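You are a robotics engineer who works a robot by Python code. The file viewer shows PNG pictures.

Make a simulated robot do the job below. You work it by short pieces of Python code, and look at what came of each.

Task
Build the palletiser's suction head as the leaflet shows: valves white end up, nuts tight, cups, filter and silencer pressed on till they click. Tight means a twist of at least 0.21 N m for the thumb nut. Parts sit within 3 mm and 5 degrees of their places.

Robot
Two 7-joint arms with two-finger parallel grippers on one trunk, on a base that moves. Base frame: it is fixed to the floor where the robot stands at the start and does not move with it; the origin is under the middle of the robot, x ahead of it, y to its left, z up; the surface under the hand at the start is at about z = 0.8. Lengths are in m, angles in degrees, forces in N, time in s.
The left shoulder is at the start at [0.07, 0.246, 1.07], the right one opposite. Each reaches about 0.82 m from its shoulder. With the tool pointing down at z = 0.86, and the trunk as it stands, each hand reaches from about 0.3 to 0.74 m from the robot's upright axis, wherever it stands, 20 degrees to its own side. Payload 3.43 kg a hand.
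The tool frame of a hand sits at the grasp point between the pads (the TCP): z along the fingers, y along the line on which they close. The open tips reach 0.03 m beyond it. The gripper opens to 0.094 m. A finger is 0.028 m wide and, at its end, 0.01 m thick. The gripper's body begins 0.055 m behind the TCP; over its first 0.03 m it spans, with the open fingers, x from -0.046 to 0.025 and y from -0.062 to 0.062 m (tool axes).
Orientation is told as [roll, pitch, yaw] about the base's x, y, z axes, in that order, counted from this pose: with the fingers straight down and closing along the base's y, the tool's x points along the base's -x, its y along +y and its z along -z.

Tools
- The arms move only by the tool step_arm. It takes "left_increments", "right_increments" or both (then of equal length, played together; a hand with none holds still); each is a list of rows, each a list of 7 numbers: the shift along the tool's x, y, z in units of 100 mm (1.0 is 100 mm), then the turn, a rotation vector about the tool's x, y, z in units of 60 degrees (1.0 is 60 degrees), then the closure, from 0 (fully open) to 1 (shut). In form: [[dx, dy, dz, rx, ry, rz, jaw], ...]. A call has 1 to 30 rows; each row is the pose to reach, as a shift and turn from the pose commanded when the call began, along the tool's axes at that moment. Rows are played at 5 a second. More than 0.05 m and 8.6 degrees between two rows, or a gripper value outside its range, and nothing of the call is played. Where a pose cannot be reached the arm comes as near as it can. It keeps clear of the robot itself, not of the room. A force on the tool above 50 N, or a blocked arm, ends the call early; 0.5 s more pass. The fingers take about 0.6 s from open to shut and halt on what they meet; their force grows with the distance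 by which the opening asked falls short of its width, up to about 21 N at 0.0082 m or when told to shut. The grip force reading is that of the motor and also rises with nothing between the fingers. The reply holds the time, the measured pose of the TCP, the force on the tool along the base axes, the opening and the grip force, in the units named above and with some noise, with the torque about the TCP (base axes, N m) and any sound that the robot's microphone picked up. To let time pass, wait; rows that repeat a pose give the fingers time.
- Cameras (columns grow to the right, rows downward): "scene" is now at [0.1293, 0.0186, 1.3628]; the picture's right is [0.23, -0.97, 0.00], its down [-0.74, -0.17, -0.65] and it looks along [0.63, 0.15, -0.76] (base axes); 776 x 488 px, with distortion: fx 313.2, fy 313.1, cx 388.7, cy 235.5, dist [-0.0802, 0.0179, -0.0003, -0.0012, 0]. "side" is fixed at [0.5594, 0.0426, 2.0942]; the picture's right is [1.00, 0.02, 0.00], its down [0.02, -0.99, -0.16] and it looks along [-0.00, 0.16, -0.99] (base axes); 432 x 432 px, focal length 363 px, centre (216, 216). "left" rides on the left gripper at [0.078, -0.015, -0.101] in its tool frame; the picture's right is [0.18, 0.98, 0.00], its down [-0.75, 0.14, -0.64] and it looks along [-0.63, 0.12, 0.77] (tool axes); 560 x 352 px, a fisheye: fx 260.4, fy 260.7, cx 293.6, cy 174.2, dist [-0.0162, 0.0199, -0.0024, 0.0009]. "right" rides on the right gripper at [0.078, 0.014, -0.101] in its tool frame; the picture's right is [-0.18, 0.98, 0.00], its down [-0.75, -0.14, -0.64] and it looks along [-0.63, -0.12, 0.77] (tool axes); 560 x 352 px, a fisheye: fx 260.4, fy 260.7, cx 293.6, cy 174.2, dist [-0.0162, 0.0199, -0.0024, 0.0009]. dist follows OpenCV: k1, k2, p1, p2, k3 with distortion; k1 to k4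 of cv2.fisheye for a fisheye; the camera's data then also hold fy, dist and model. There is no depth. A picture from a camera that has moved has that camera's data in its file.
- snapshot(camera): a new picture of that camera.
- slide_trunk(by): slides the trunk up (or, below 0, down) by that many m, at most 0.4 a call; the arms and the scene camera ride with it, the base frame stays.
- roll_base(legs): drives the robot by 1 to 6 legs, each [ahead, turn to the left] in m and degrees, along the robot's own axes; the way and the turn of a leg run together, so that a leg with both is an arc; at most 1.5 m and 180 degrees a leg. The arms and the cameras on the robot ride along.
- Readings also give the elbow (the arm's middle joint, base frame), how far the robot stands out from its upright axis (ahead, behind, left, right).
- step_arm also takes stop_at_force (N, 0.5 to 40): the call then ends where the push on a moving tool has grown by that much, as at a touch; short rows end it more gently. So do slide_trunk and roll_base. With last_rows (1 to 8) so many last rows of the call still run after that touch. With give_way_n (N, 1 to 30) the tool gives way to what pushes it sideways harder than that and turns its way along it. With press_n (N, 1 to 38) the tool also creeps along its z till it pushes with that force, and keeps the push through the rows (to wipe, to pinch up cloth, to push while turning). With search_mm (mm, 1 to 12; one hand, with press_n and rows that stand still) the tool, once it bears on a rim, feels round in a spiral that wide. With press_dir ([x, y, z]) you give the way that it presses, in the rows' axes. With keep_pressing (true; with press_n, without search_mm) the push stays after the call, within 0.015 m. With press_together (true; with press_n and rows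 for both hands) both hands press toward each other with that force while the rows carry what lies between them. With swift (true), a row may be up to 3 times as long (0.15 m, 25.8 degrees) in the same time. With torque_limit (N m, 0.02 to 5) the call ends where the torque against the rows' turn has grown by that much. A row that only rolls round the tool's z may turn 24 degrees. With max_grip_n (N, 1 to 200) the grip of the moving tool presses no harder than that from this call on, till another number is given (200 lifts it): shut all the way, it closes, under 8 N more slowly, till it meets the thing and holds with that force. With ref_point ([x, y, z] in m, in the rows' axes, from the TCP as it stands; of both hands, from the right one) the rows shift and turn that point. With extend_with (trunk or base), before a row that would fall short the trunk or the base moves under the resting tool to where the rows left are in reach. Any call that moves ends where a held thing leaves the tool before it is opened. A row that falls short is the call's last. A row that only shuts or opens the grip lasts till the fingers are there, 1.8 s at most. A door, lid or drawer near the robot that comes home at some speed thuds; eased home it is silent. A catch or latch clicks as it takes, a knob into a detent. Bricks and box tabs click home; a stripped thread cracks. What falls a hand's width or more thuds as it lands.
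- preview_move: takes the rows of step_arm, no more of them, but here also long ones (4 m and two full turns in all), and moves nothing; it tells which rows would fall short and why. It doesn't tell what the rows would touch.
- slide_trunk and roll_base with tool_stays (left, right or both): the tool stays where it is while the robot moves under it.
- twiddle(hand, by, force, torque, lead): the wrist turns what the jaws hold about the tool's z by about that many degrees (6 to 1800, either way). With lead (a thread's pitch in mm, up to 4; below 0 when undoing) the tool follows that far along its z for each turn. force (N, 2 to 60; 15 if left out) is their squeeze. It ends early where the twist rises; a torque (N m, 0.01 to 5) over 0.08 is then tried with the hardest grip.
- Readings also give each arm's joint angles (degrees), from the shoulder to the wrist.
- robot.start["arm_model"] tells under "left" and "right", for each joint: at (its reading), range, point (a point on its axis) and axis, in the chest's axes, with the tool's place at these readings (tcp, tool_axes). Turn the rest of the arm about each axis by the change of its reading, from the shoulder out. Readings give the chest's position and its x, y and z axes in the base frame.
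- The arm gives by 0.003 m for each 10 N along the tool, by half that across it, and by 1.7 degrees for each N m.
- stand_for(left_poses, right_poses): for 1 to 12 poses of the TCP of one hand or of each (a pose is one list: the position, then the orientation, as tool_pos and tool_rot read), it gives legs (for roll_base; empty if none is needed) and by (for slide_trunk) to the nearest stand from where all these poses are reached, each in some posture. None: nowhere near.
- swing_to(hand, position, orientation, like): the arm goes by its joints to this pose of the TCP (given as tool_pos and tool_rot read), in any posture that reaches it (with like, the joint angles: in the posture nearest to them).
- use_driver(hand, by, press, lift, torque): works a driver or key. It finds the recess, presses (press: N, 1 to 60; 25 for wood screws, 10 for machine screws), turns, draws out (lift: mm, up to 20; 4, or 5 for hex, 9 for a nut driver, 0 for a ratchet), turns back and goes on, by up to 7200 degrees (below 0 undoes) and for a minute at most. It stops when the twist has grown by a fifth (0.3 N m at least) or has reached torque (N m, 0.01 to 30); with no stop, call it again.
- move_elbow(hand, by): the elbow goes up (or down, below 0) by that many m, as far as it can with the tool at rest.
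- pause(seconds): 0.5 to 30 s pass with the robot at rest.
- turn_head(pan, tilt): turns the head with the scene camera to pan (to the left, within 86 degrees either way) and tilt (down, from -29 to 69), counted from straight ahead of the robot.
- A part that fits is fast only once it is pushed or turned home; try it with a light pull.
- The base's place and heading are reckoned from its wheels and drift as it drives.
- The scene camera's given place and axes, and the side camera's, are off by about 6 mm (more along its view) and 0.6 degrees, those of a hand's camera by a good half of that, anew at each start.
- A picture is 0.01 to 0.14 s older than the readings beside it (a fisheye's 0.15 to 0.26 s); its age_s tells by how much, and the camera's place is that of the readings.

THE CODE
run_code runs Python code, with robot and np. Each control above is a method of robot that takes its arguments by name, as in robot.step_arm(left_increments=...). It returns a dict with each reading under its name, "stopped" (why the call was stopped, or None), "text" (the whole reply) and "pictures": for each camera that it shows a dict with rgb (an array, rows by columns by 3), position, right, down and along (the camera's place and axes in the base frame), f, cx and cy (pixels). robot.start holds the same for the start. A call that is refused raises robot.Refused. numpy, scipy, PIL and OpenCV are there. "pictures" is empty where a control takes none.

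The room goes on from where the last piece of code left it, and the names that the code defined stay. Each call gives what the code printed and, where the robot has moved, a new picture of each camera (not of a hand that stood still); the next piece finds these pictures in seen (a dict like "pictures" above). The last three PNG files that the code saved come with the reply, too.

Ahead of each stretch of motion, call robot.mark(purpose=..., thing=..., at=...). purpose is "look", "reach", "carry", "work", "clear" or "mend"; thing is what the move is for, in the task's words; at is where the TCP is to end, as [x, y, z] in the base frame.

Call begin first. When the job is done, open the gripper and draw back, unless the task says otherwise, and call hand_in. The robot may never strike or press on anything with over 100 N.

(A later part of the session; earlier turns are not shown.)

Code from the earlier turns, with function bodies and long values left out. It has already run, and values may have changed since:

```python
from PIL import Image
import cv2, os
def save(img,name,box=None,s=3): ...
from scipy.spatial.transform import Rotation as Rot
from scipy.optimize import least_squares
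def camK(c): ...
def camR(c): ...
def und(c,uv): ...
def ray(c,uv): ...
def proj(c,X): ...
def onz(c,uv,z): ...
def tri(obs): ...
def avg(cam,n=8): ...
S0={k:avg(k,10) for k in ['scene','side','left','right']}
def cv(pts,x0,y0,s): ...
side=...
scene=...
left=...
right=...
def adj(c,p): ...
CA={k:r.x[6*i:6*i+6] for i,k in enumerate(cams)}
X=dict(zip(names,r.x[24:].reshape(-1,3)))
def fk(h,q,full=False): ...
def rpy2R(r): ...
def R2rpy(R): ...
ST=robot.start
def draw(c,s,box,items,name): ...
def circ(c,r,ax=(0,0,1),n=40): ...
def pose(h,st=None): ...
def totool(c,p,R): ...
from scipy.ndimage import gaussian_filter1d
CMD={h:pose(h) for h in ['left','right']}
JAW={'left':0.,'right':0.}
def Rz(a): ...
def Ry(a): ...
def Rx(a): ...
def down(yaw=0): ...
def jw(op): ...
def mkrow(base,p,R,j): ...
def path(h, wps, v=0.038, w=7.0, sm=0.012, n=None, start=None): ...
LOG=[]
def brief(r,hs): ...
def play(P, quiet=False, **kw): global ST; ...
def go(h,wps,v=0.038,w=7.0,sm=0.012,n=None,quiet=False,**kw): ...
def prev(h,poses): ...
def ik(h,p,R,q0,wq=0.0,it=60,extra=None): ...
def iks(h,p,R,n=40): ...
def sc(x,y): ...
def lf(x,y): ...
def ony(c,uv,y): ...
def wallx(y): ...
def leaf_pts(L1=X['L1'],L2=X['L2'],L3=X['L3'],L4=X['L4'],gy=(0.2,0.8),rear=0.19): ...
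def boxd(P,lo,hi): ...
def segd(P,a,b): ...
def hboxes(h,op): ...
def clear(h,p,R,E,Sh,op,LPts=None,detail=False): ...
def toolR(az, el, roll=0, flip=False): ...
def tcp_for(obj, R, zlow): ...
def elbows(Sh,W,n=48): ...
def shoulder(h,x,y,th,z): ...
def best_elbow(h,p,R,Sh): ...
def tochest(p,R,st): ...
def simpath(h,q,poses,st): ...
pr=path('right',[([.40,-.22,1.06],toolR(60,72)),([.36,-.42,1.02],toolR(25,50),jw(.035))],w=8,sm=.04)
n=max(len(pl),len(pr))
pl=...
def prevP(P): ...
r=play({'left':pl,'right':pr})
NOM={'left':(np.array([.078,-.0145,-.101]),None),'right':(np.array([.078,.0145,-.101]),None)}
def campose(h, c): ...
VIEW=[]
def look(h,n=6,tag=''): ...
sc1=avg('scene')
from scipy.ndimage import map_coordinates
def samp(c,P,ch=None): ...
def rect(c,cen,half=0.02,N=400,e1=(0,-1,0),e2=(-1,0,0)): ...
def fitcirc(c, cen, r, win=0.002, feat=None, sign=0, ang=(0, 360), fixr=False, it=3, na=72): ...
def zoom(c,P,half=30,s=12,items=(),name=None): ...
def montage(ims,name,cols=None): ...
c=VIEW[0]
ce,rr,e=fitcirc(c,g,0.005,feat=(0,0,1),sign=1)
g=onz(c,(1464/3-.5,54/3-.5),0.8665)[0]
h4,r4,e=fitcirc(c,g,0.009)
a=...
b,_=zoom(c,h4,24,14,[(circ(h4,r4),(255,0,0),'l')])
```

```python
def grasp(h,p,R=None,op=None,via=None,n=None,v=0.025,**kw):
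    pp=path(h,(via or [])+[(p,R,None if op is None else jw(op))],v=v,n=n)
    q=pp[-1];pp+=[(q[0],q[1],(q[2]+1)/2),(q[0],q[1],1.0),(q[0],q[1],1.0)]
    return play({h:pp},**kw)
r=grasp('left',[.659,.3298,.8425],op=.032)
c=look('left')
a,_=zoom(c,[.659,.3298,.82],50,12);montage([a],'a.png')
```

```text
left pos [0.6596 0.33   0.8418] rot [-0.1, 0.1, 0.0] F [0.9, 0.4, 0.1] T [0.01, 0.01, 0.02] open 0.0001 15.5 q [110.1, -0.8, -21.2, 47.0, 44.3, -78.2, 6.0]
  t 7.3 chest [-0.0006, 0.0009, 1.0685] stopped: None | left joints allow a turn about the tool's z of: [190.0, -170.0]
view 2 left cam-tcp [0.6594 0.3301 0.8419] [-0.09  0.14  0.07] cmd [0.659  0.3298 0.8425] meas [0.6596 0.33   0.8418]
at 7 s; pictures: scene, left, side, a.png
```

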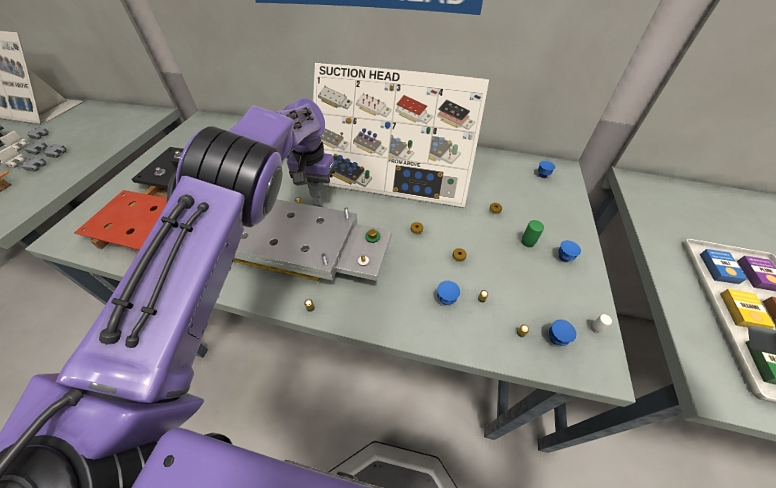

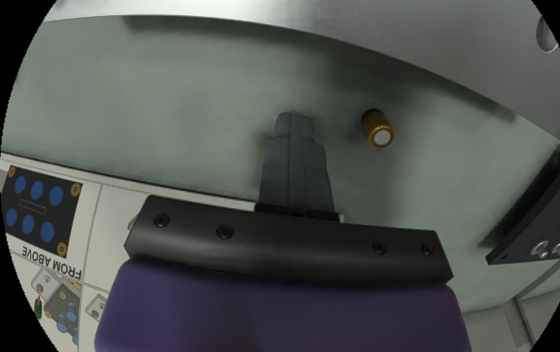

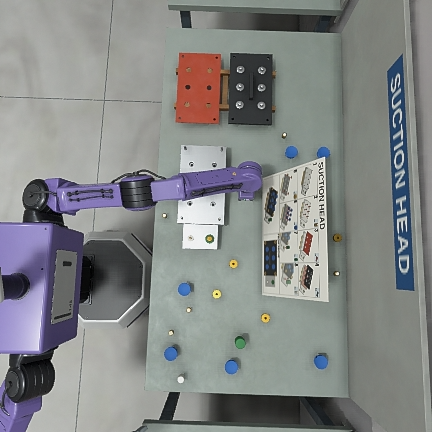

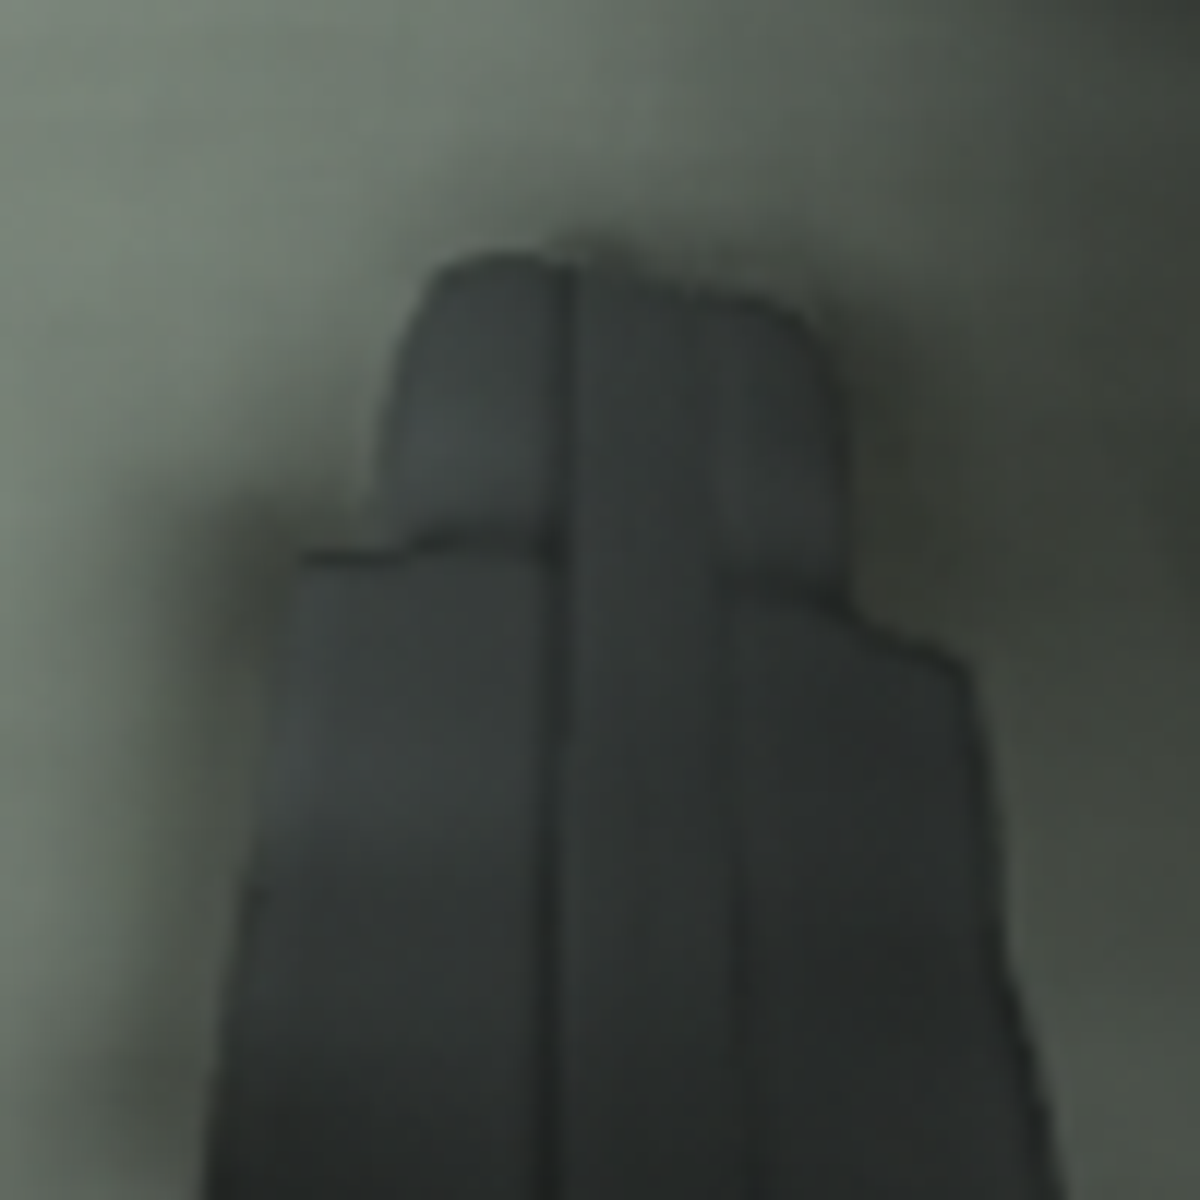

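```python
c=VIEW[2];sc2=adj(avg('scene'),CA['scene']);sd2=adj(avg('side'),CA['side'])
g=onz(c,(382,138),0.824)[0]
ce,rr,e=fitcirc(c,g,0.005,feat=(0,0,1),sign=1);print(ce,rr,e)
a,_=zoom(c,ce,30,11,[(circ(ce,rr),(255,0,0),'l'),(circ(ce-[0,0,.003],.008),(0,255,0),'l'),(circ(ce-[0,0,.022],.008),(0,255,0),'l')])
p,R=c['tcp'],c['R']
tip=np.array([[.014,-.01,.03],[.014,.01,.03],[-.014,.01,.03],[-.014,-.01,.03],[.014,-.01,.03]])@R.T+p
b,_=zoom(sc2,ce,30,11,[(circ(ce,rr),(255,0,0),'l'),(tip,(255,255,0),'l')])
d,_=zoom(sd2,ce,30,11,[(circ(ce,rr),(255,0,0),'l')])
montage([a,b,d],'a.png')
save(np.clip(c['rgb']*1.5,0,255),'b.png',None,3)
print(LOG[-1]['text'])
```

```text
[0.644  0.3771 0.824 ] 0.004870764168146799 4.494413760941183e-05
clock: 7.3
left_tool_pos: [0.6596, 0.33, 0.8418]
left_tool_rot: [-0.1, 0.1, 0.0]
left_ft_force: [0.9, 0.4, 0.1]
left_mean force: [0.14, 0.04, 0.22]
left_ft_torque: [0.01, 0.01, 0.02]
left_opening: 0.0001
left_gripper_force: 15.5
left_joint angles: [110.1, -0.8, -21.2, 47.0, 44.3, -78.2, 6.0]
left_elbow: [0.3512, 0.2535, 1.1424]
right_tool_pos: [0.3616, -0.4197, 1.0194]
right_tool_rot: [0.0, 40.1, -155.1]
right_ft_force: [0.3, -0.3, 0.9]
right_mean force: [0.3, -0.11, 0.26]
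right_ft_torque: [0.0, -0.04, -0.03]
right_opening: 0.0351
right_gripper_force: 0.0
right_joint angles: [120.0, 122.4, 88.8, 133.5, 74.8, 94.9, -39.5]
right_elbow: [-0.0411, -0.507, 1.0021]
left joints allow a turn about the tool's z of: [190.0, -170.0]
trunk travel left (down, up): [-0.65, 0.19]
robot x, y, heading: [-0.0003, 0.0047, 0.1]
stands out: [0.705, 0.272, 0.383, 0.566]
chest position: [-0.0006, 0.0009, 1.0685]
chest axes: [[1.0, 0.0, -0.0001], [0.0, 1.0, 0.0001], [0.0001, -0.0001, 1.0]]
head pan, tilt: [13.1, 49.5]
at 7 s; pictures: a.png, b.png
```

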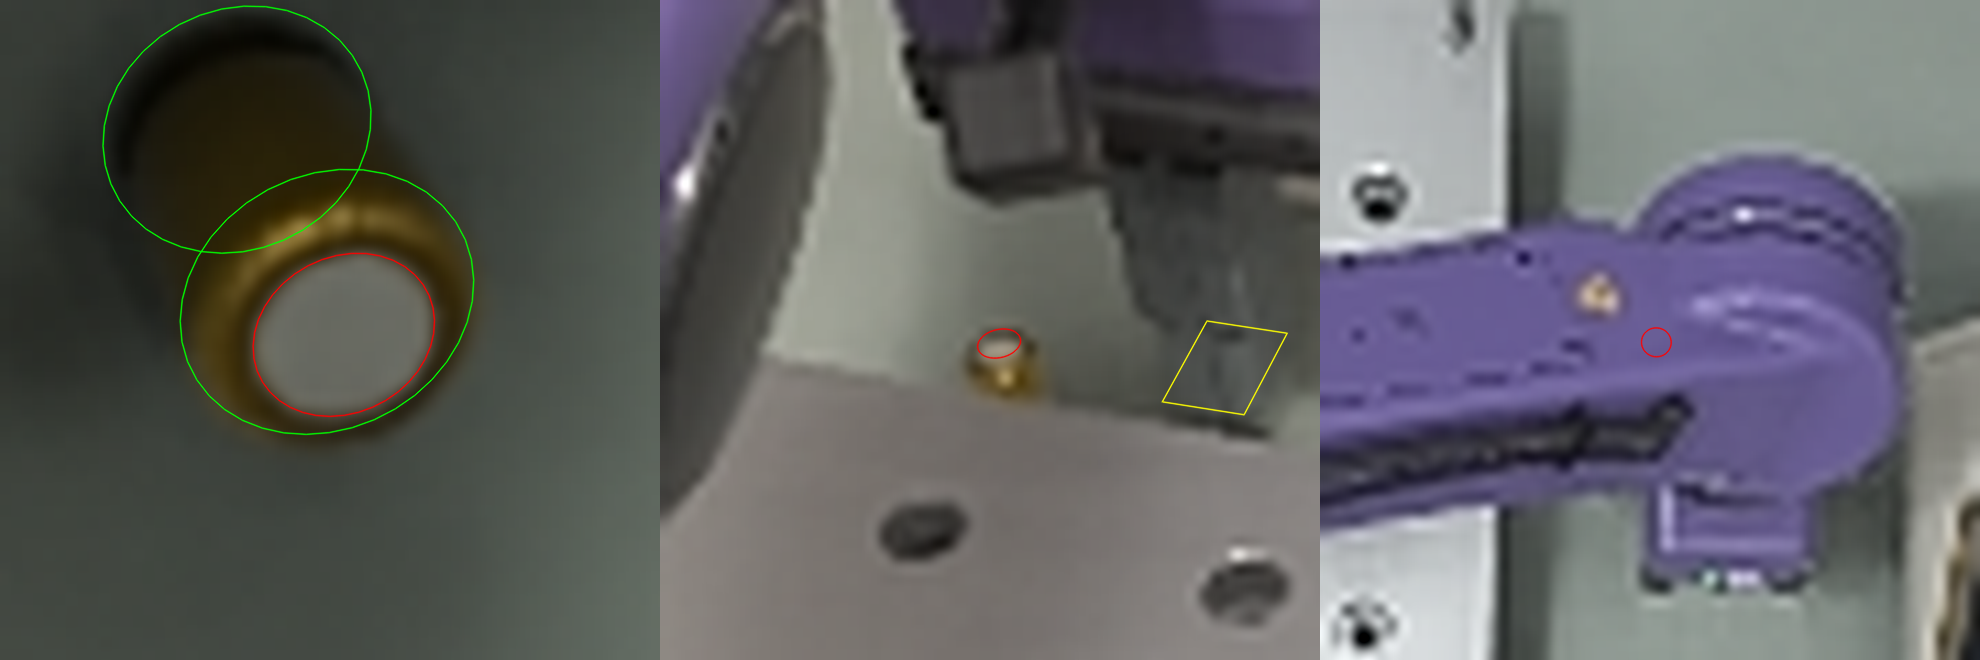

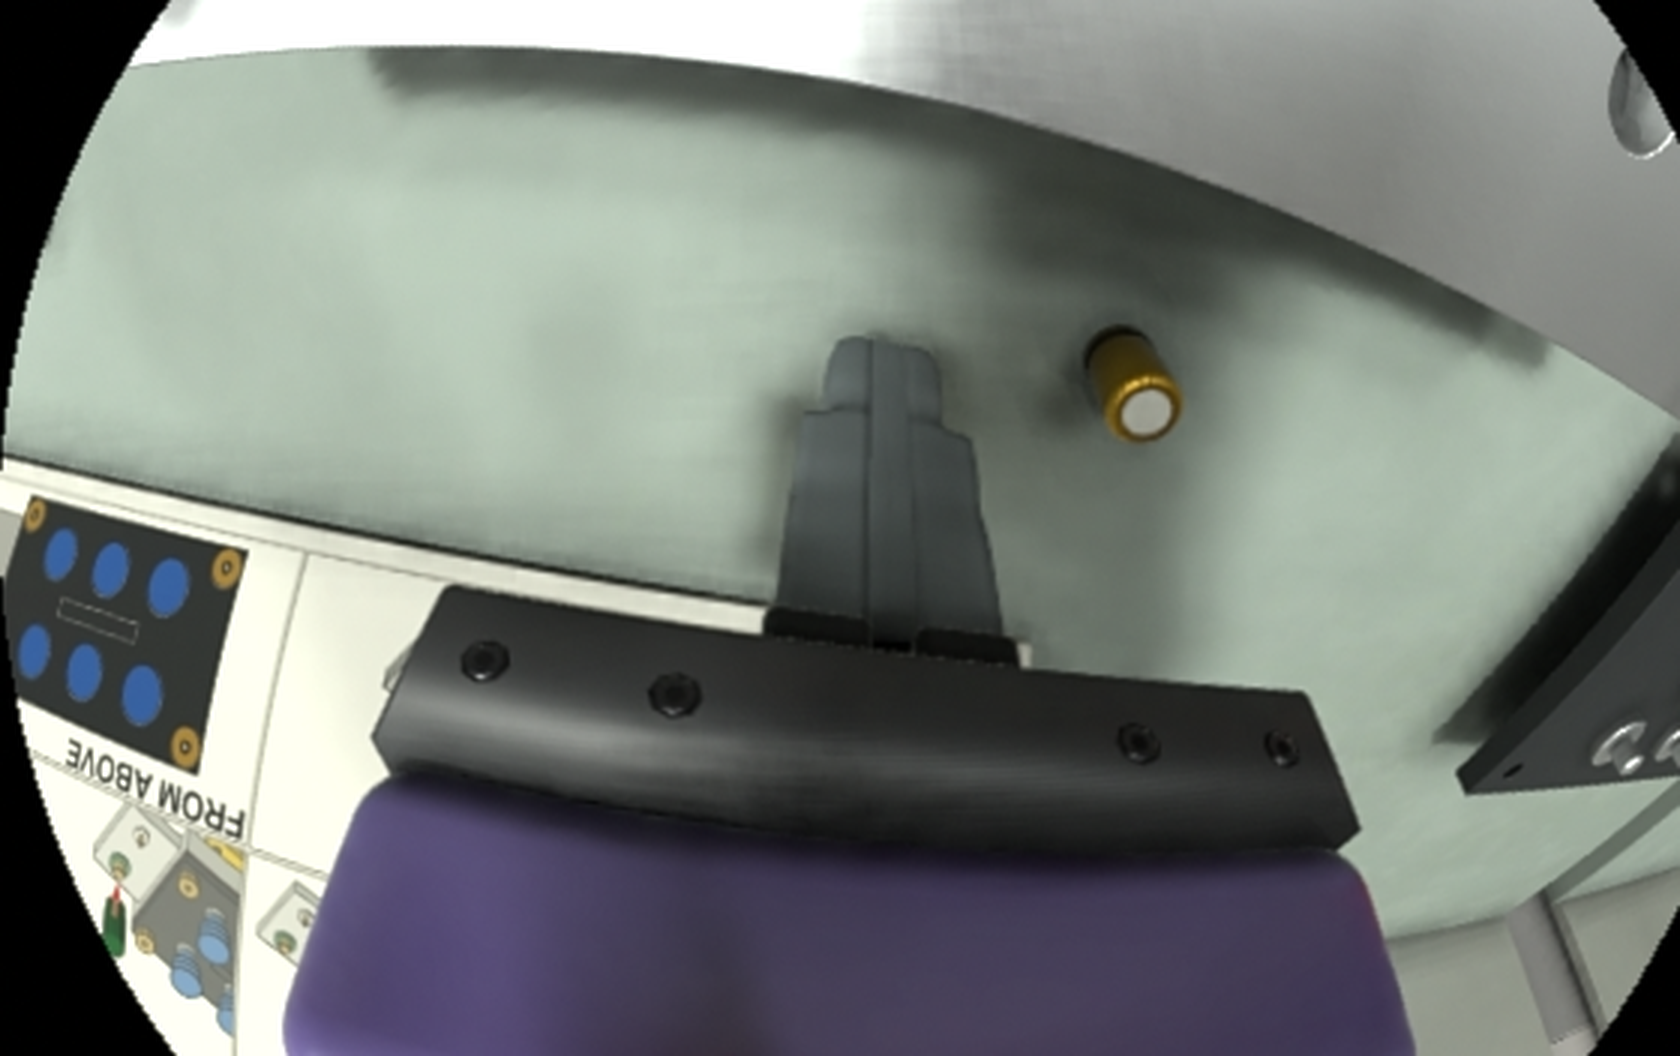

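```python
robot.mark(purpose='mend',thing='valve',at=[.643,.376,.841])
r=go('left',[([.657,.332,.872],None,jw(.012)),([.643,.376,.872],None,jw(.036))],v=.025)
c=look('left')
g=onz(c,proj(c,[.644,.3771,.824])[0],0.824)[0]
ce3,rr,e=fitcirc(c,g,0.005,feat=(0,0,1),sign=1);print(ce3,rr,e)
save(np.clip(c['rgb']*1.3,0,255),'b.png',None,3)
```

```text
left pos [0.644  0.3766 0.8718] rot [-0.1, 0.0, 0.0] F [0.6, -0.4, 0.7] T [-0.01, 0.03, -0.03] open 0.036 0.0 q [115.0, 1.7, -24.8, 51.8, 46.2, -79.3, 0.3]
  t 8.9 chest [0.0008, -0.0001, 1.0698] stopped: None | left joints allow a turn about the tool's z of: [200.0, -170.0]
view 3 left cam-tcp [0.6429 0.3768 0.8731] [-0.01  0.08  0.04] cmd [0.643 0.376 0.872] meas [0.644  0.3766 0.8718]
[0.6431 0.3793 0.824 ] 0.00492521818842266 4.0093353022083615e-05
at 9 s; pictures: scene, left, side, b.png
```

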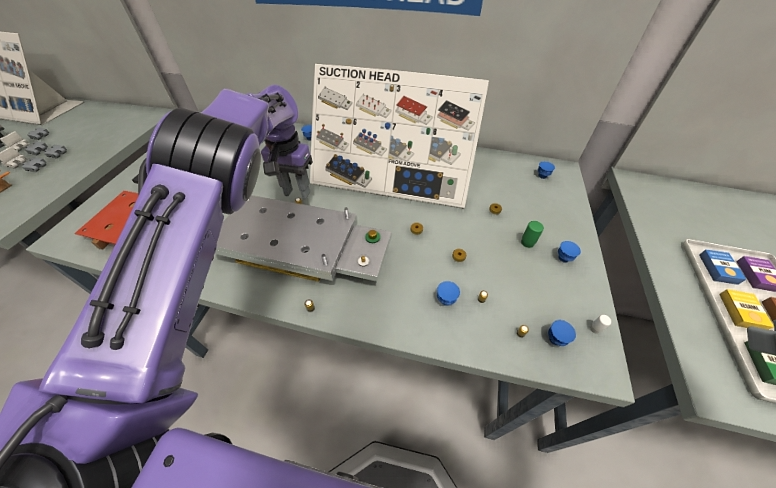

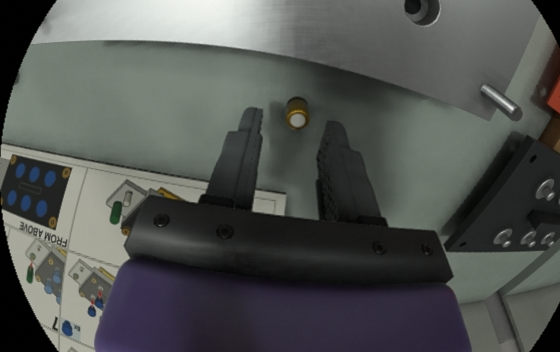

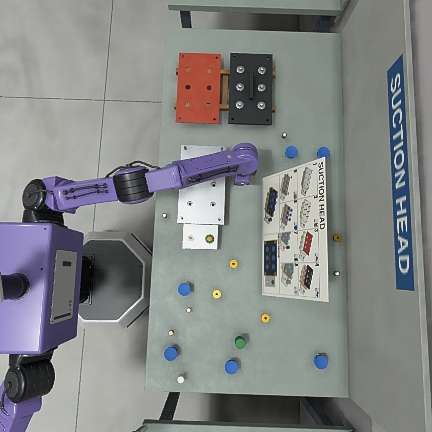

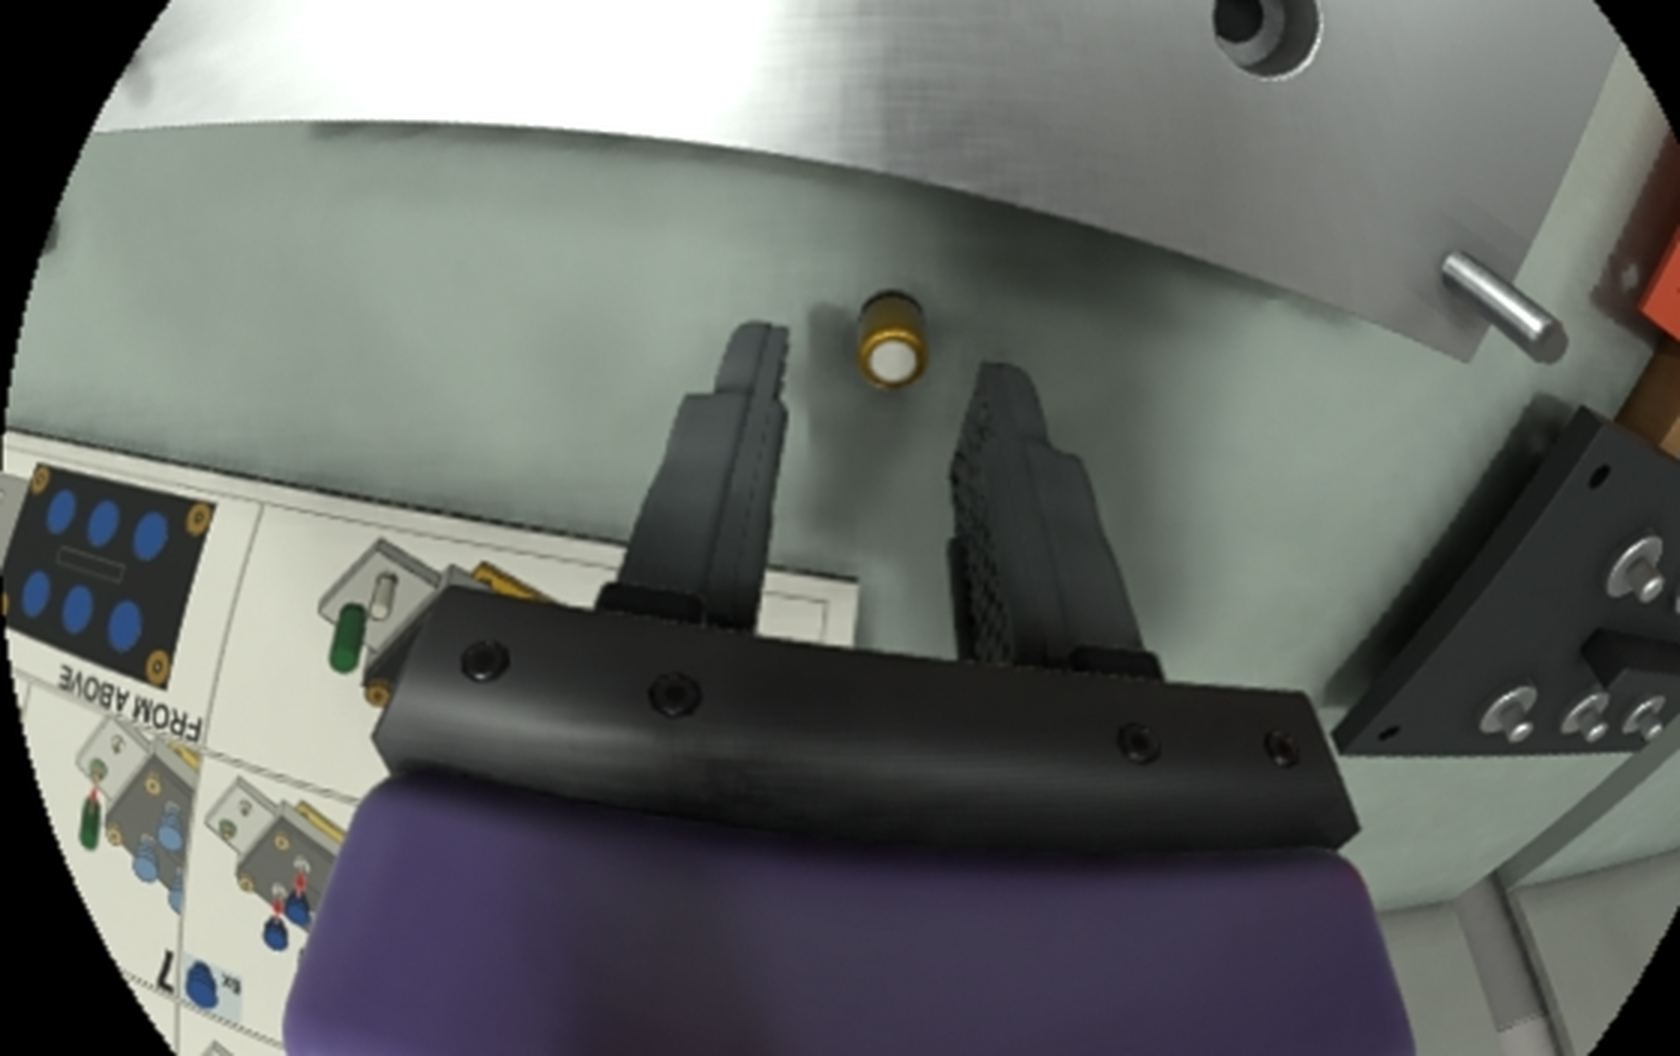

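```python
def nomcam(h,c):
    p,R=campose(h,c);return totool(c,p,R)
def fingers(op):
    it=[]
    for s in [-1,1]:
        y=s*op/2
        it.append((np.array([[.014,y,-.04],[.014,y,0],[.014,y,.03],[-.014,y,.03],[-.014,y,0],[-.014,y,-.03]]),(255,255,0),'l'))
        it.append((np.array([[.014,y,.03],[.014,y+s*.01,.03],[.014,y+s*.01,0],[.014,y+s*.015,0],[.014,y+s*.015,-.04]]),(255,0,0),'l'))
    return it
def gam(c,k=1.0,g=0.6):
    c=dict(c);c['rgb']=np.clip(255*(np.clip(c['rgb'],0,255)*k/255)**g,0,255);return c
S0['left']['open']=0.094;S0['right']['open']=0.0942
ims=[]
for c in [S0['left'],VIEW[0],VIEW[2]]:
    draw(gam(nomcam('left',c)),7,(140,92,420,172),fingers(c['open']),'_t.png');ims.append(np.array(Image.open('_t.png')))
montage(ims,'a.png',1)
ims=[]
for c in [S0['right'],VIEW[1]]:
    draw(gam(nomcam('right',c)),7,(150,92,430,182),fingers(c['open']),'_t.png');ims.append(np.array(Image.open('_t.png')))
montage(ims,'b.png',1);os.remove('_t.png')
```

```text
at 9 s; pictures: a.png, b.png
```

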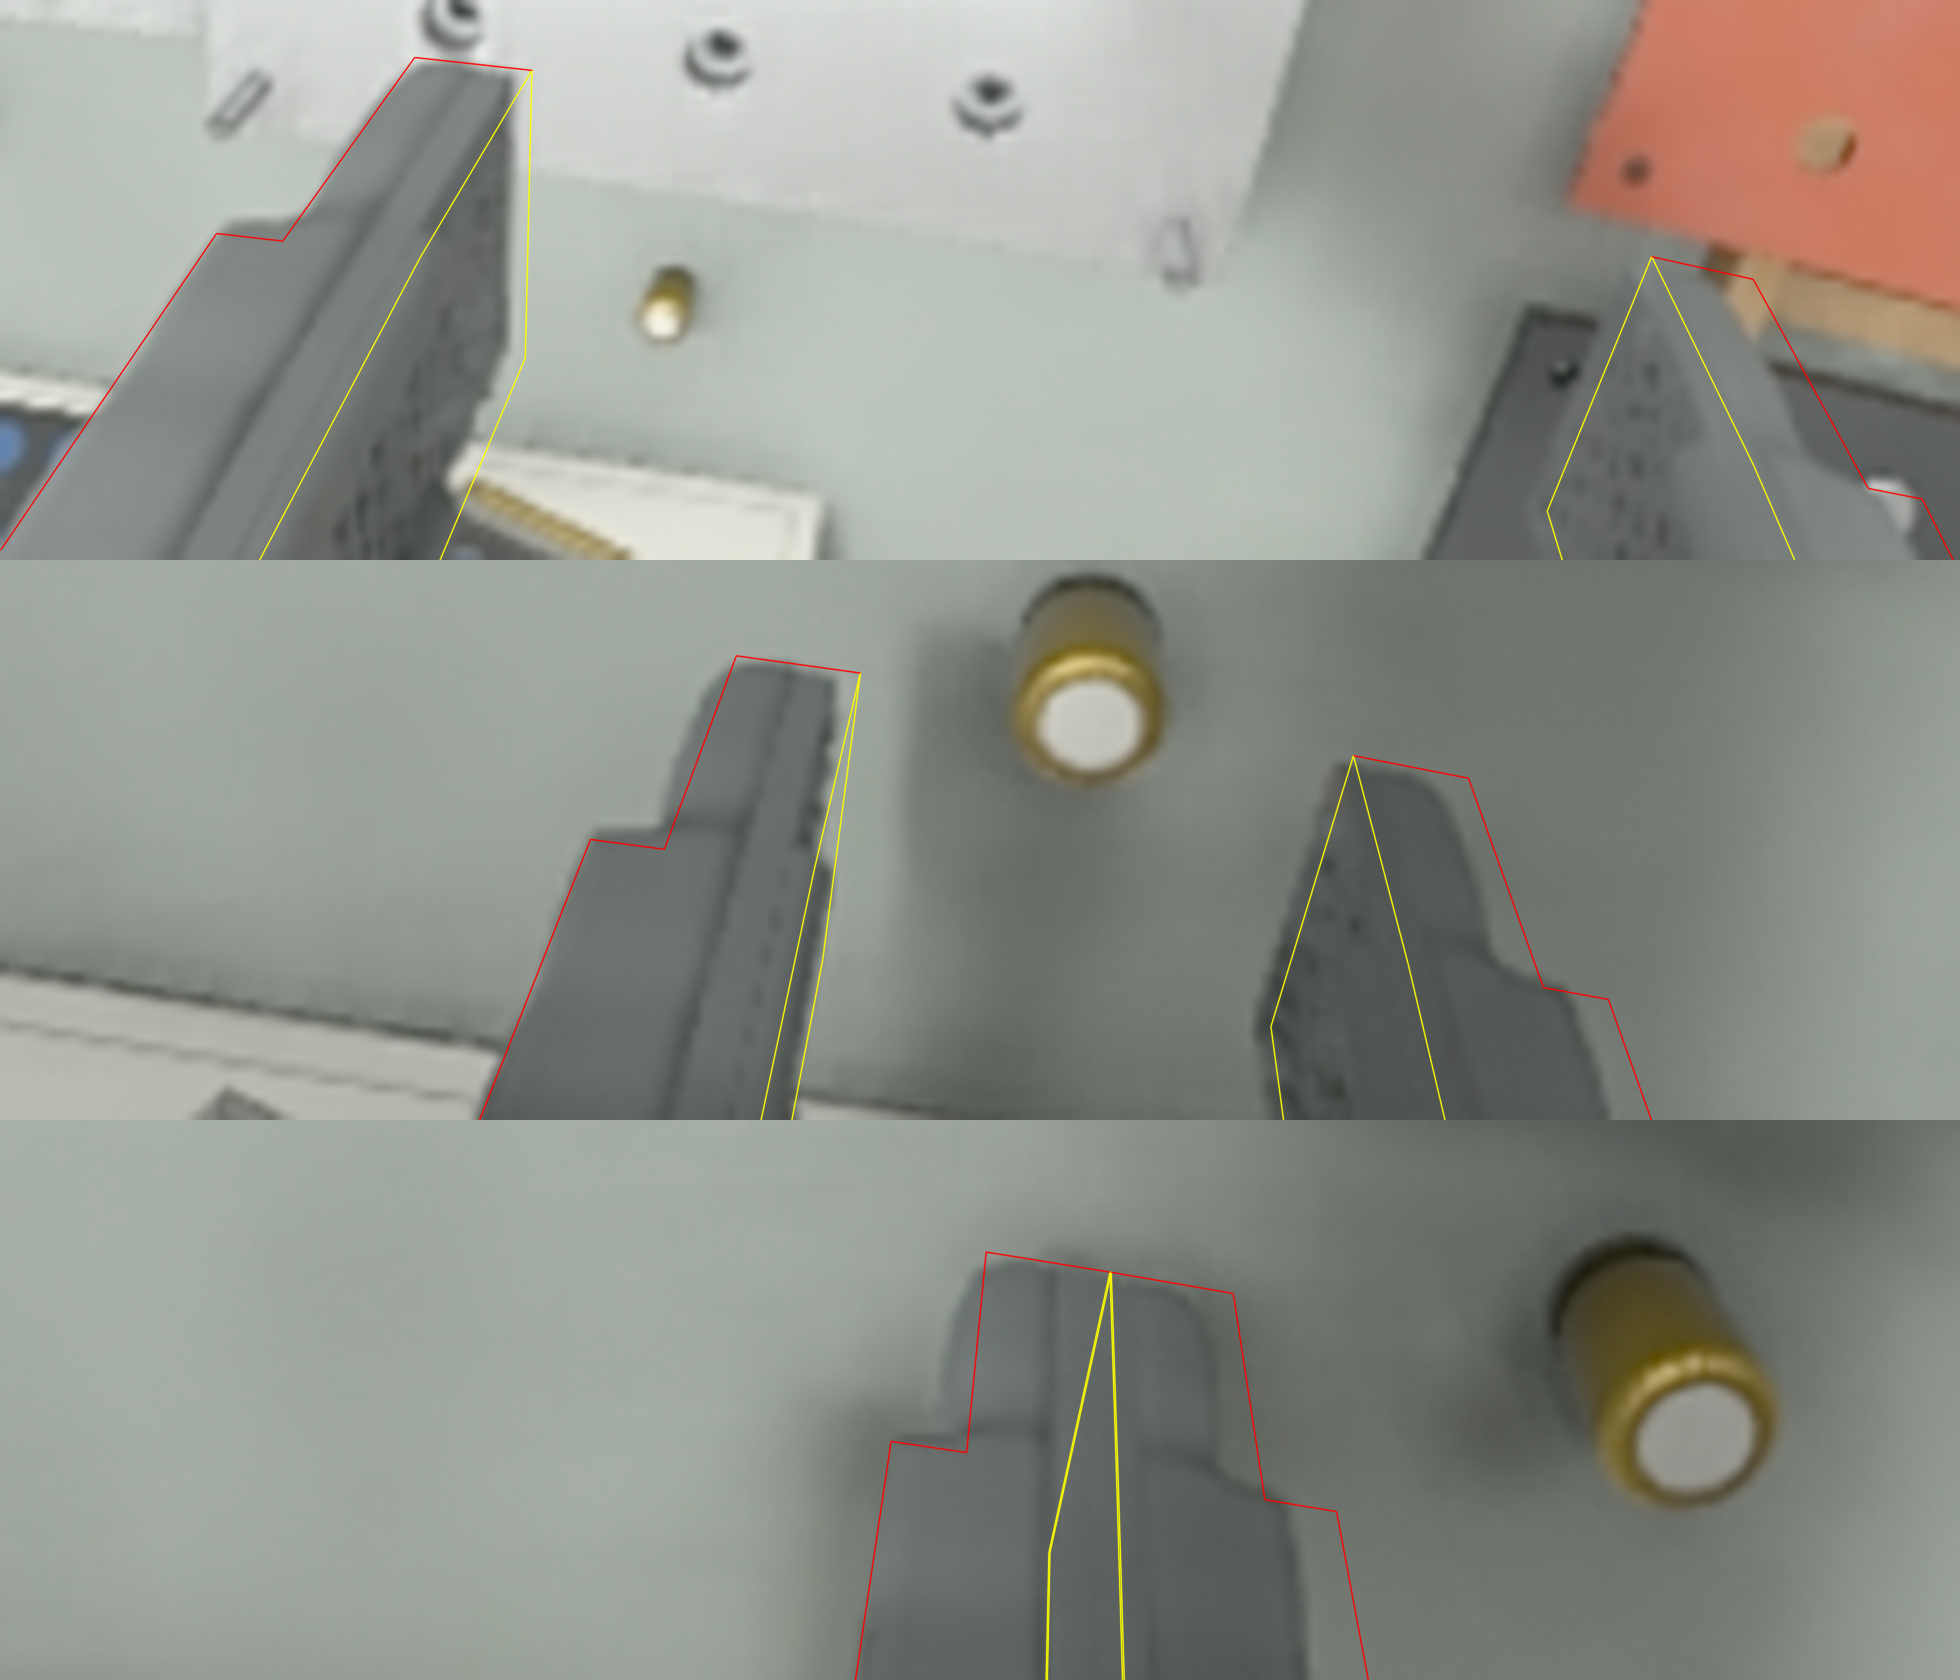

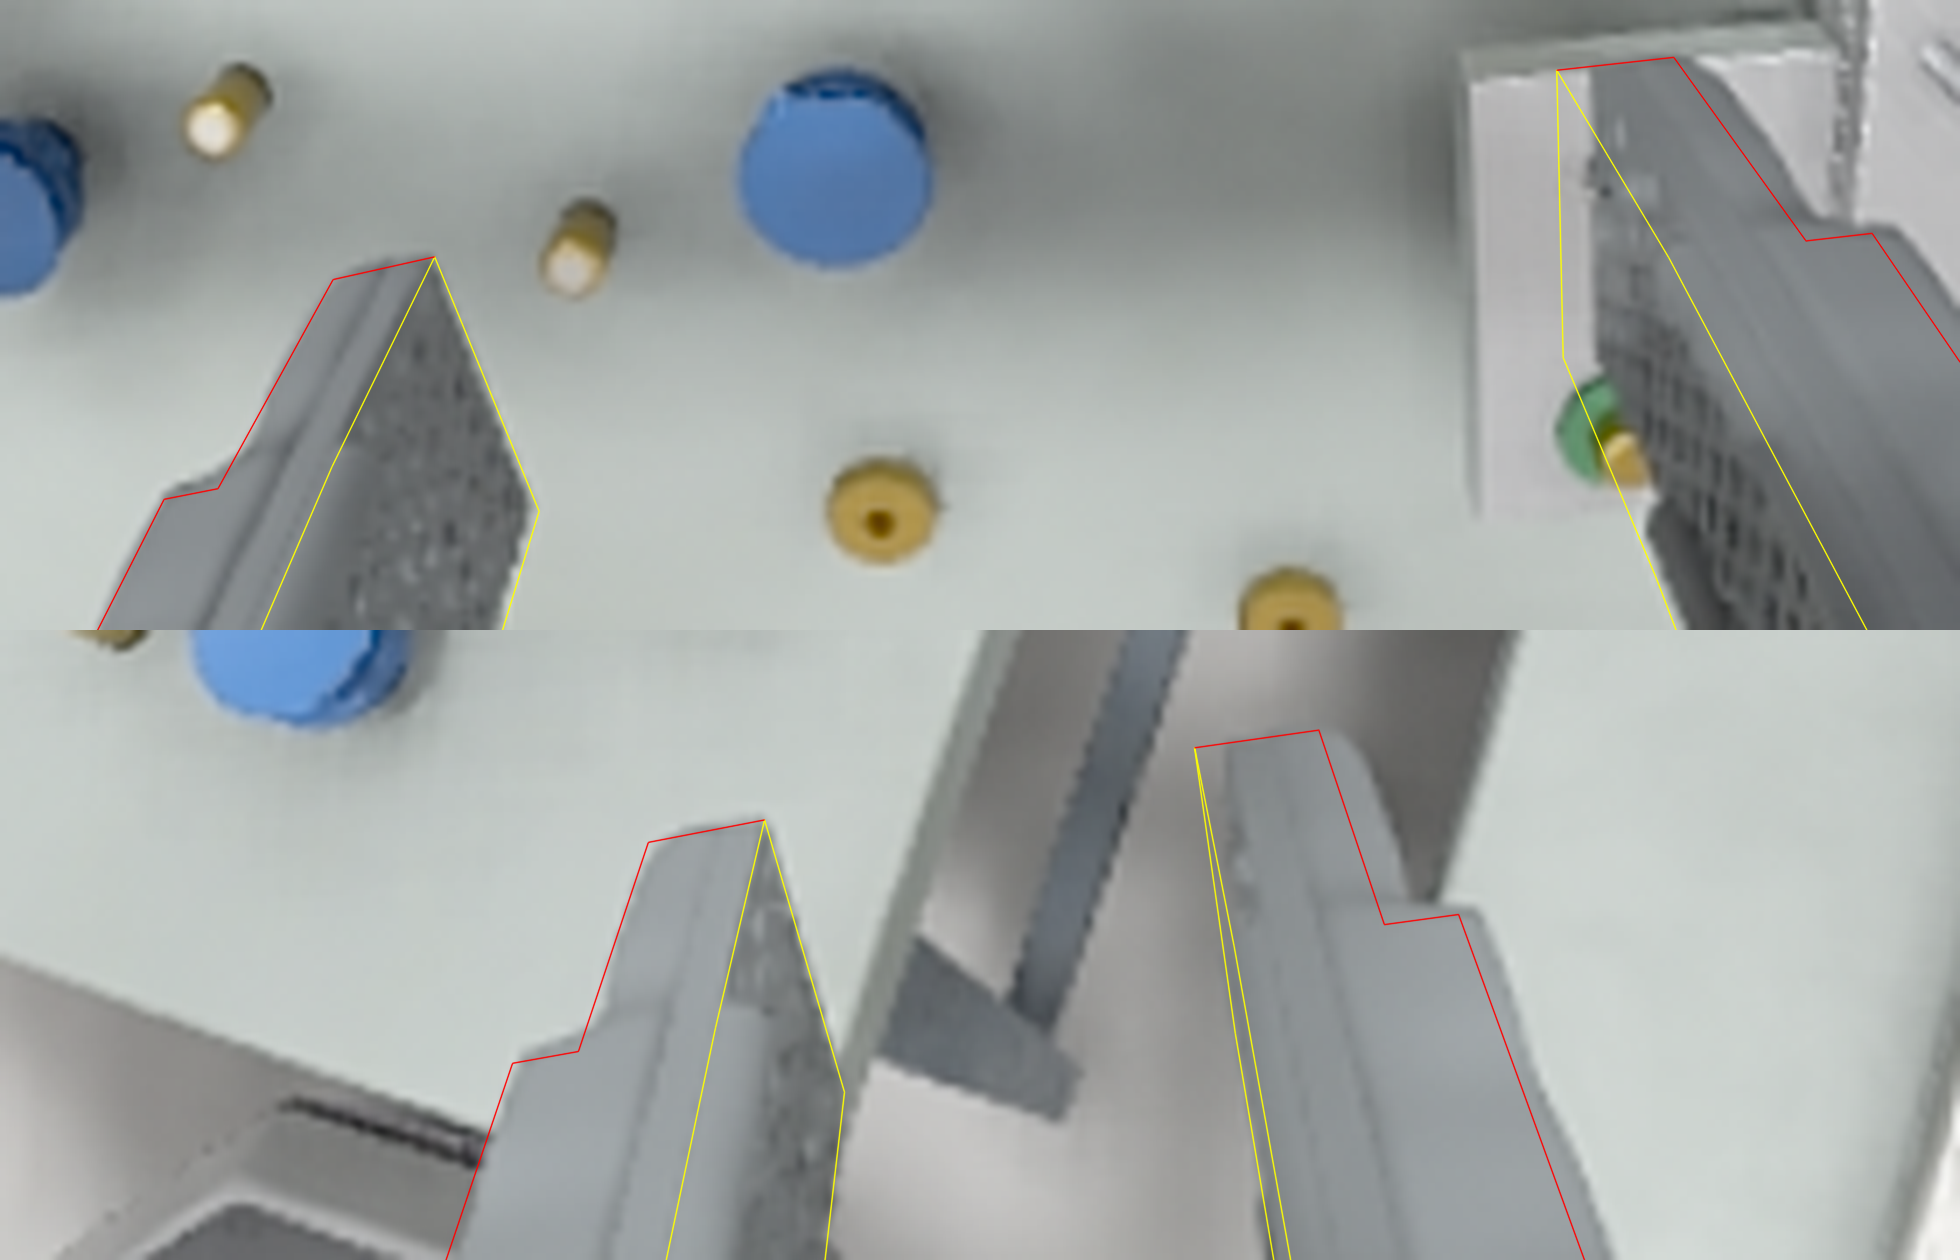

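```python
def px(x,y,x0,y0,s): return np.array([x/s+x0-.5,y/s+y0-.5])
FO=[('left',.094,-1,'f',513,72),('left',.094,-1,'b',508,350),('left',.094,-1,'s',228,222),('left',.094,1,'b',1530,512),('left',.094,1,'s',1878,490),
('left',.0403,-1,'f',836,118),('left',.0403,-1,'s',598,269),('left',.0403,1,'f',1335,203),('left',.0403,1,'b',1254,468),('left',.0403,1,'s',1563,430),
('left',.0001,-1,'s',895,315),('left',.0001,1,'s',1284,382),
('right',.0942,-1,'f',432,255),('right',.0942,-1,'b',530,510),('right',.0942,-1,'s',172,486),('right',.0942,1,'f',1590,66),('right',.0942,1,'b',1597,355),('right',.0942,1,'s',1892,227),
('right',.0351,-1,'f',765,189),('right',.0351,-1,'b',842,462),('right',.0351,-1,'s',524,421),('right',.0351,1,'f',1227,113),('right',.0351,1,'s',1476,276)]
FO=[(h,o,s,k,px(x,y,140 if h=='left' else 150,92,7)) for h,o,s,k,x,y in FO]
NC={h:{k:v for k,v in nomcam(h,S0[h]).items() if k!='rgb'} for h in ['left','right']}
def toworld(ct,p,R):
    c=dict(ct);c['position']=R@ct['position']+p
    for k in ['right','down','along']: c[k]=R@ct[k]
    return c
v0=cv(dict(PH4=(1466,690),PH3=(1656,448),P4=(1425,711),B2=(1579,342),B4=(276,32),ln1=(301,486),ln2=(256,643),ln3=(111,447),ln4=(65,582),lc1=(244,503),lc2=(187,491),lc3=(136,480),lc4=(216,600),lc5=(158,584),lc6=(108,569),N1=(88,163)),0,0,3)
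v0['H4']=proj(VIEW[0],h4)[0];v0['V2']=proj(VIEW[0],[0.6605,0.3307,0.824])[0]
v2=cv(dict(PH4=(1513,770),P4=(1466,794),ln1=(226,568),ln2=(184,748),ln3=(35,514),lc1=(168,587),lc2=(110,570),lc3=(60,555),lc4=(141,696),lc5=(84,673),lc6=(34,652)),0,0,3)
v2['V2b']=proj(VIEW[2],ce)[0]
v3=cv(dict(PH4=(1389,732),PH3=(1600,476),P4=(1346,754),B2=(1468,363),ln1=(198,519),ln2=(157,667),ln3=(40,479),lc1=(150,536),lc2=(103,523),lc3=(61,511),lc4=(124,625),lc5=(77,609),lc6=(36,594),L1=(858,580)),0,0,3)
v3['V2b']=proj(VIEW[3],ce3)[0]
h4b,_,e=fitcirc(VIEW[3],onz(VIEW[3],(1268/3,22/3),.8665)[0],.0083,ang=(-80,100),fixr=True);print(h4b,e);v3['H4']=proj(VIEW[3],h4b)[0]
left.update(cv(dict(PH3=(1090,436),PH4=(1031,568)),0,0,3))
for h in ['left','right']:
    c=S0[h];c['h']=h;c['tcp'],c['R']=campose(h,c);c['meas']=pose(h,robot.start);c['cmd']=c['meas']
def prior_pose(c):
    p=(c['tcp']+c['meas'][0]+c['cmd'][0])/3
    return p,Rot.from_matrix([c['R'],c['meas'][1],c['cmd'][1]]).mean().as_matrix()
def BA(HV,FV,X0d,extra=None,verbose=True):
    names=sorted({n for _,o in HV+FV for n in o if sum(n in q for _,q in HV+FV)>=2})
    Xi=np.array([X0d[n] if n in X0d else tri([(c,o[n]) for c,o in HV+FV if n in o])[0] for n in names])
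    nh,nf=len(HV),len(FV);pp=[prior_pose(c) for c,_ in HV]
    idx=[[j for j,n in enumerate(names) if n in o] for _,o in HV+FV];uv=[np.array([o[names[j]] for j in ix]) for (_,o),ix in zip(HV+FV,idx)]
    lite=[{k:v for k,v in c.items() if k!='rgb'} for c,_ in FV]
    def unpack(x): return {'left':x[:6],'right':x[6:12]},x[12:17],x[17:17+6*nh].reshape(-1,6),x[17+6*nh:17+6*(nh+nf)].reshape(-1,6),x[17+6*(nh+nf):].reshape(-1,3)
    def res(x):
        M,g,dv,df,Xs=unpack(x);out=[];CT={h:adj(NC[h],M[h]) for h in M}
        for h in M: out+=[M[h][:3]/.002,M[h][3:]/np.radians(.3)]
        out.append((g-[.014,0,.013,.015,0.001])/[.0004,.0005,.002,.001,.002])
        for h,o,s,k,u in FO:
            P={'f':[g[0],s*(o/2+g[1]),.03],'b':[-g[0],s*(o/2+g[1]),.03],'s':[g[2],s*(o/2+g[3]),g[4]]}[k]
            out.append((proj(CT[h],P)[0]-u)/.5)
        for i,(c,o) in enumerate(HV):
            p,R=pp[i];cw=toworld(CT[c['h']],p+dv[i,:3],Rot.from_rotvec(dv[i,3:]).as_matrix()@R)
            out+=[dv[i,:3]/.0005,dv[i,3:]/np.radians(.08),((proj(cw,Xs[idx[i]])-uv[i])/c.get('sig',.35)).ravel()]
        for i,c in enumerate(lite):
            out+=[df[i,:3]/.004,df[i,3:]/np.radians(.4),((proj(adj(c,df[i]),Xs[idx[nh+i]])-uv[nh+i])/.5).ravel()]
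        if extra: out.append(extra(dict(zip(names,Xs))))
        return np.concatenate(out)
    x0=np.r_[np.zeros(12),[.014,0,.013,.015,0.001],np.zeros(6*(nh+nf)),Xi.ravel()]
    o=least_squares(res,x0,loss='soft_l1',x_scale='jac',max_nfev=40)
    M,g,dv,df,Xs=unpack(o.x)
    if verbose:
        print('rms',np.sqrt(np.mean(o.fun**2)),'finger',g)
        for h in M: print(h,M[h][:3]*1000,np.degrees(M[h][3:]))
        print(np.round(np.c_[dv[:,:3]*1000,np.degrees(dv[:,3:])],2));print(np.round(np.c_[df[:,:3]*1000,np.degrees(df[:,3:])],2))
    return M,dict(zip(names,Xs)),dv,df
HV=[(S0['left'],left),(S0['right'],right),(VIEW[0],v0),(VIEW[2],v2),(VIEW[3],v3)]
FV=[(S0['side'],side),(S0['scene'],scene)]
def ex(D):
    zs=np.array([D['H%d'%i][2] for i in range(1,7)]+[D[k][2] for k in ['B1','B2','B3','B4']]);zv=np.array([D[k][2] for k in ['V1','V2','V2b','V3','V5','V6']])
    return np.r_[(zs-zs.mean())/.0003,(zv-zv.mean())/.0003]
import time;t=time.time()
M,X2,dv,df=BA(HV,FV,X,ex);print(time.time()-t)
for n in X2: print(n,X2[n])
```

```text
[0.5553 0.4144 0.8665] 4.2249064699659104e-05
rms 0.7315728545757196 finger [0.0138 0.0007 0.0145 0.0138 0.0005]
left [ 1.2013  0.4352 -2.3208] [-0.0885  0.1839 -0.5618]
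right [-1.0626 -1.2839  3.5095] [ 0.198  -0.3581 -0.164 ]
[[-0.27  1.04  0.61  0.01  0.02  0.02]
 [ 0.47  0.15 -0.27 -0.01 -0.04  0.01]
 [-0.24  0.04  0.14  0.05  0.04 -0.01]
 [-0.1  -0.29 -0.61  0.01  0.01  0.02]
 [ 0.15 -0.71  0.12 -0.07 -0.04 -0.02]]
[[ 3.14 -1.73  2.06 -0.34 -0.2  -0.12]
 [ 2.66  6.46 -5.04  0.03  0.1  -0.05]]
5.977487564086914
B1 [0.435  0.4875 0.8626]
B2 [0.5942 0.4856 0.8625]
B3 [0.428  0.2066 0.8625]
B4 [0.5887 0.2063 0.8626]
C1 [ 0.4578 -0.0161  0.8316]
C2 [ 0.4183 -0.2263  0.8356]
C3 [ 0.6201 -0.266   0.833 ]
C4 [ 0.9168 -0.2458  0.8328]
C5 [0.8306 0.4787 0.8333]
E1 [0.4488 0.1226 0.8493]
E2 [0.5671 0.1212 0.8499]
F [ 0.6492 -0.1861  0.8556]
G1 [0.4117 0.8704 0.8232]
G2 [0.5711 0.8692 0.8217]
G3 [0.4074 0.5913 0.8209]
G4 [0.5653 0.5878 0.8221]
H1 [0.4727 0.4172 0.8627]
H2 [0.4717 0.3473 0.8627]
H3 [0.4709 0.2773 0.8627]
H4 [0.5532 0.4164 0.8627]
H5 [0.5517 0.346  0.8627]
H6 [0.5501 0.2756 0.8627]
L1 [0.7321 0.3872 0.7998]
L2 [ 0.7263 -0.0324  0.8068]
L3 [0.8833 0.3865 1.0598]
L4 [ 0.8794 -0.0335  1.065 ]
N1 [0.6252 0.0732 0.8128]
N2 [ 0.569  -0.0322  0.8118]
N3 [ 0.7367 -0.11    0.8125]
P1 [0.607  0.8653 0.8295]
P2 [0.7683 0.865  0.8292]
P3 [0.6013 0.5831 0.831 ]
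P4 [0.7592 0.5823 0.8351]
PH3 [0.6169 0.6004 0.8351]
PH4 [0.7446 0.5975 0.8351]
S [ 0.4546 -0.3063  0.8395]
T1 [ 0.331  -0.3562  0.7913]
T2 [ 1.0193 -0.3651  0.8003]
T3 [0.3571 0.9944 0.7947]
V1 [0.3782 0.2406 0.8209]
V2 [0.6602 0.3323 0.8209]
V2b [0.6441 0.3803 0.821 ]
V3 [0.8088 0.5488 0.8209]
V5 [ 0.4738 -0.0865  0.8209]
V6 [ 0.4158 -0.1627  0.8209]
lc1 [0.7388 0.1288 0.8303]
lc2 [0.738  0.1001 0.8309]
lc3 [0.7374 0.0712 0.8312]
lc4 [0.7546 0.1299 0.8603]
lc5 [0.7563 0.0983 0.8593]
lc6 [0.7563 0.0686 0.8592]
ln1 [0.7355 0.1495 0.8204]
ln2 [0.7604 0.1512 0.8686]
ln3 [0.7324 0.0478 0.8217]
at 9 s; pictures: none, as the robot has not moved
```

```python
X.update(X2);ZT=0.799
CT={h:adj(NC[h],M[h]) for h in M}
def cal(c,p=None,R=None):
    if p is None: p,R=prior_pose(c)
    w=toworld(CT[c['h']],p,R);w['rgb']=c['rgb'];w['tcp']=p;w['R']=R;w['h']=c['h'];return w
def shut(h,op_now=None,quiet=False,**kw):
    p,R=CMD[h];j=JAW[h]
    return play({h:[(p,R,j+(1-j)*0.35),(p,R,j+(1-j)*0.7),(p,R,1.0)]},quiet,**kw)
r=go('left',[([.644,.380,.838],None,jw(.032))],v=.02)
c=look('left');w=cal(c)
ce4,rr,e=fitcirc(w,[.644,.380,.821],0.005,win=.003,feat=(0,0,1),sign=1);print(ce4,rr,e)
if np.linalg.norm(ce4[:2]-w['tcp'][:2])<0.003:
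    r=shut('left')
    c2=look('left');w2=cal(c2)
    a,_=zoom(gam(w),ce4,50,8);b,_=zoom(gam(w2),ce4,50,8);montage([a,b],'a.png')
```

```text
left pos [0.6429 0.3792 0.8379] rot [0.0, 0.0, 0.0] F [-0.7, 0.5, 0.0] T [-0.03, -0.01, -0.01] open 0.0326 0.1 q [111.0, 2.6, -24.2, 50.3, 45.4, -76.0, -1.1]
  t 10.3 chest [0.0008, -0.0001, 1.0698] stopped: None | left joints allow a turn about the tool's z of: [200.0, -180.0]
view 4 left cam-tcp [0.6444 0.3813 0.8391] [-0.04  0.01  0.03] cmd [0.644 0.38  0.838] meas [0.6429 0.3792 0.8379]
[0.6445 0.38   0.821 ] 0.005053824784177172 5.362796439206403e-05
left pos [0.6431 0.3791 0.8381] rot [0.0, 0.1, 0.0] F [-0.7, 0.0, -0.3] T [0.01, 0.01, 0.01] open 0.0148 18.6 q [110.9, 2.6, -24.2, 50.2, 45.4, -76.1, -1.0]
  t 11.5 chest [0.0009, -0.0001, 1.0698] stopped: None | left joints allow a turn about the tool's z of: [200.0, -180.0]
view 5 left cam-tcp [0.6446 0.3811 0.8393] [-0.02  0.04  0.04] cmd [0.644 0.38  0.838] meas [0.6431 0.3791 0.8381]
at 11 s; pictures: scene, left, side, a.png
```

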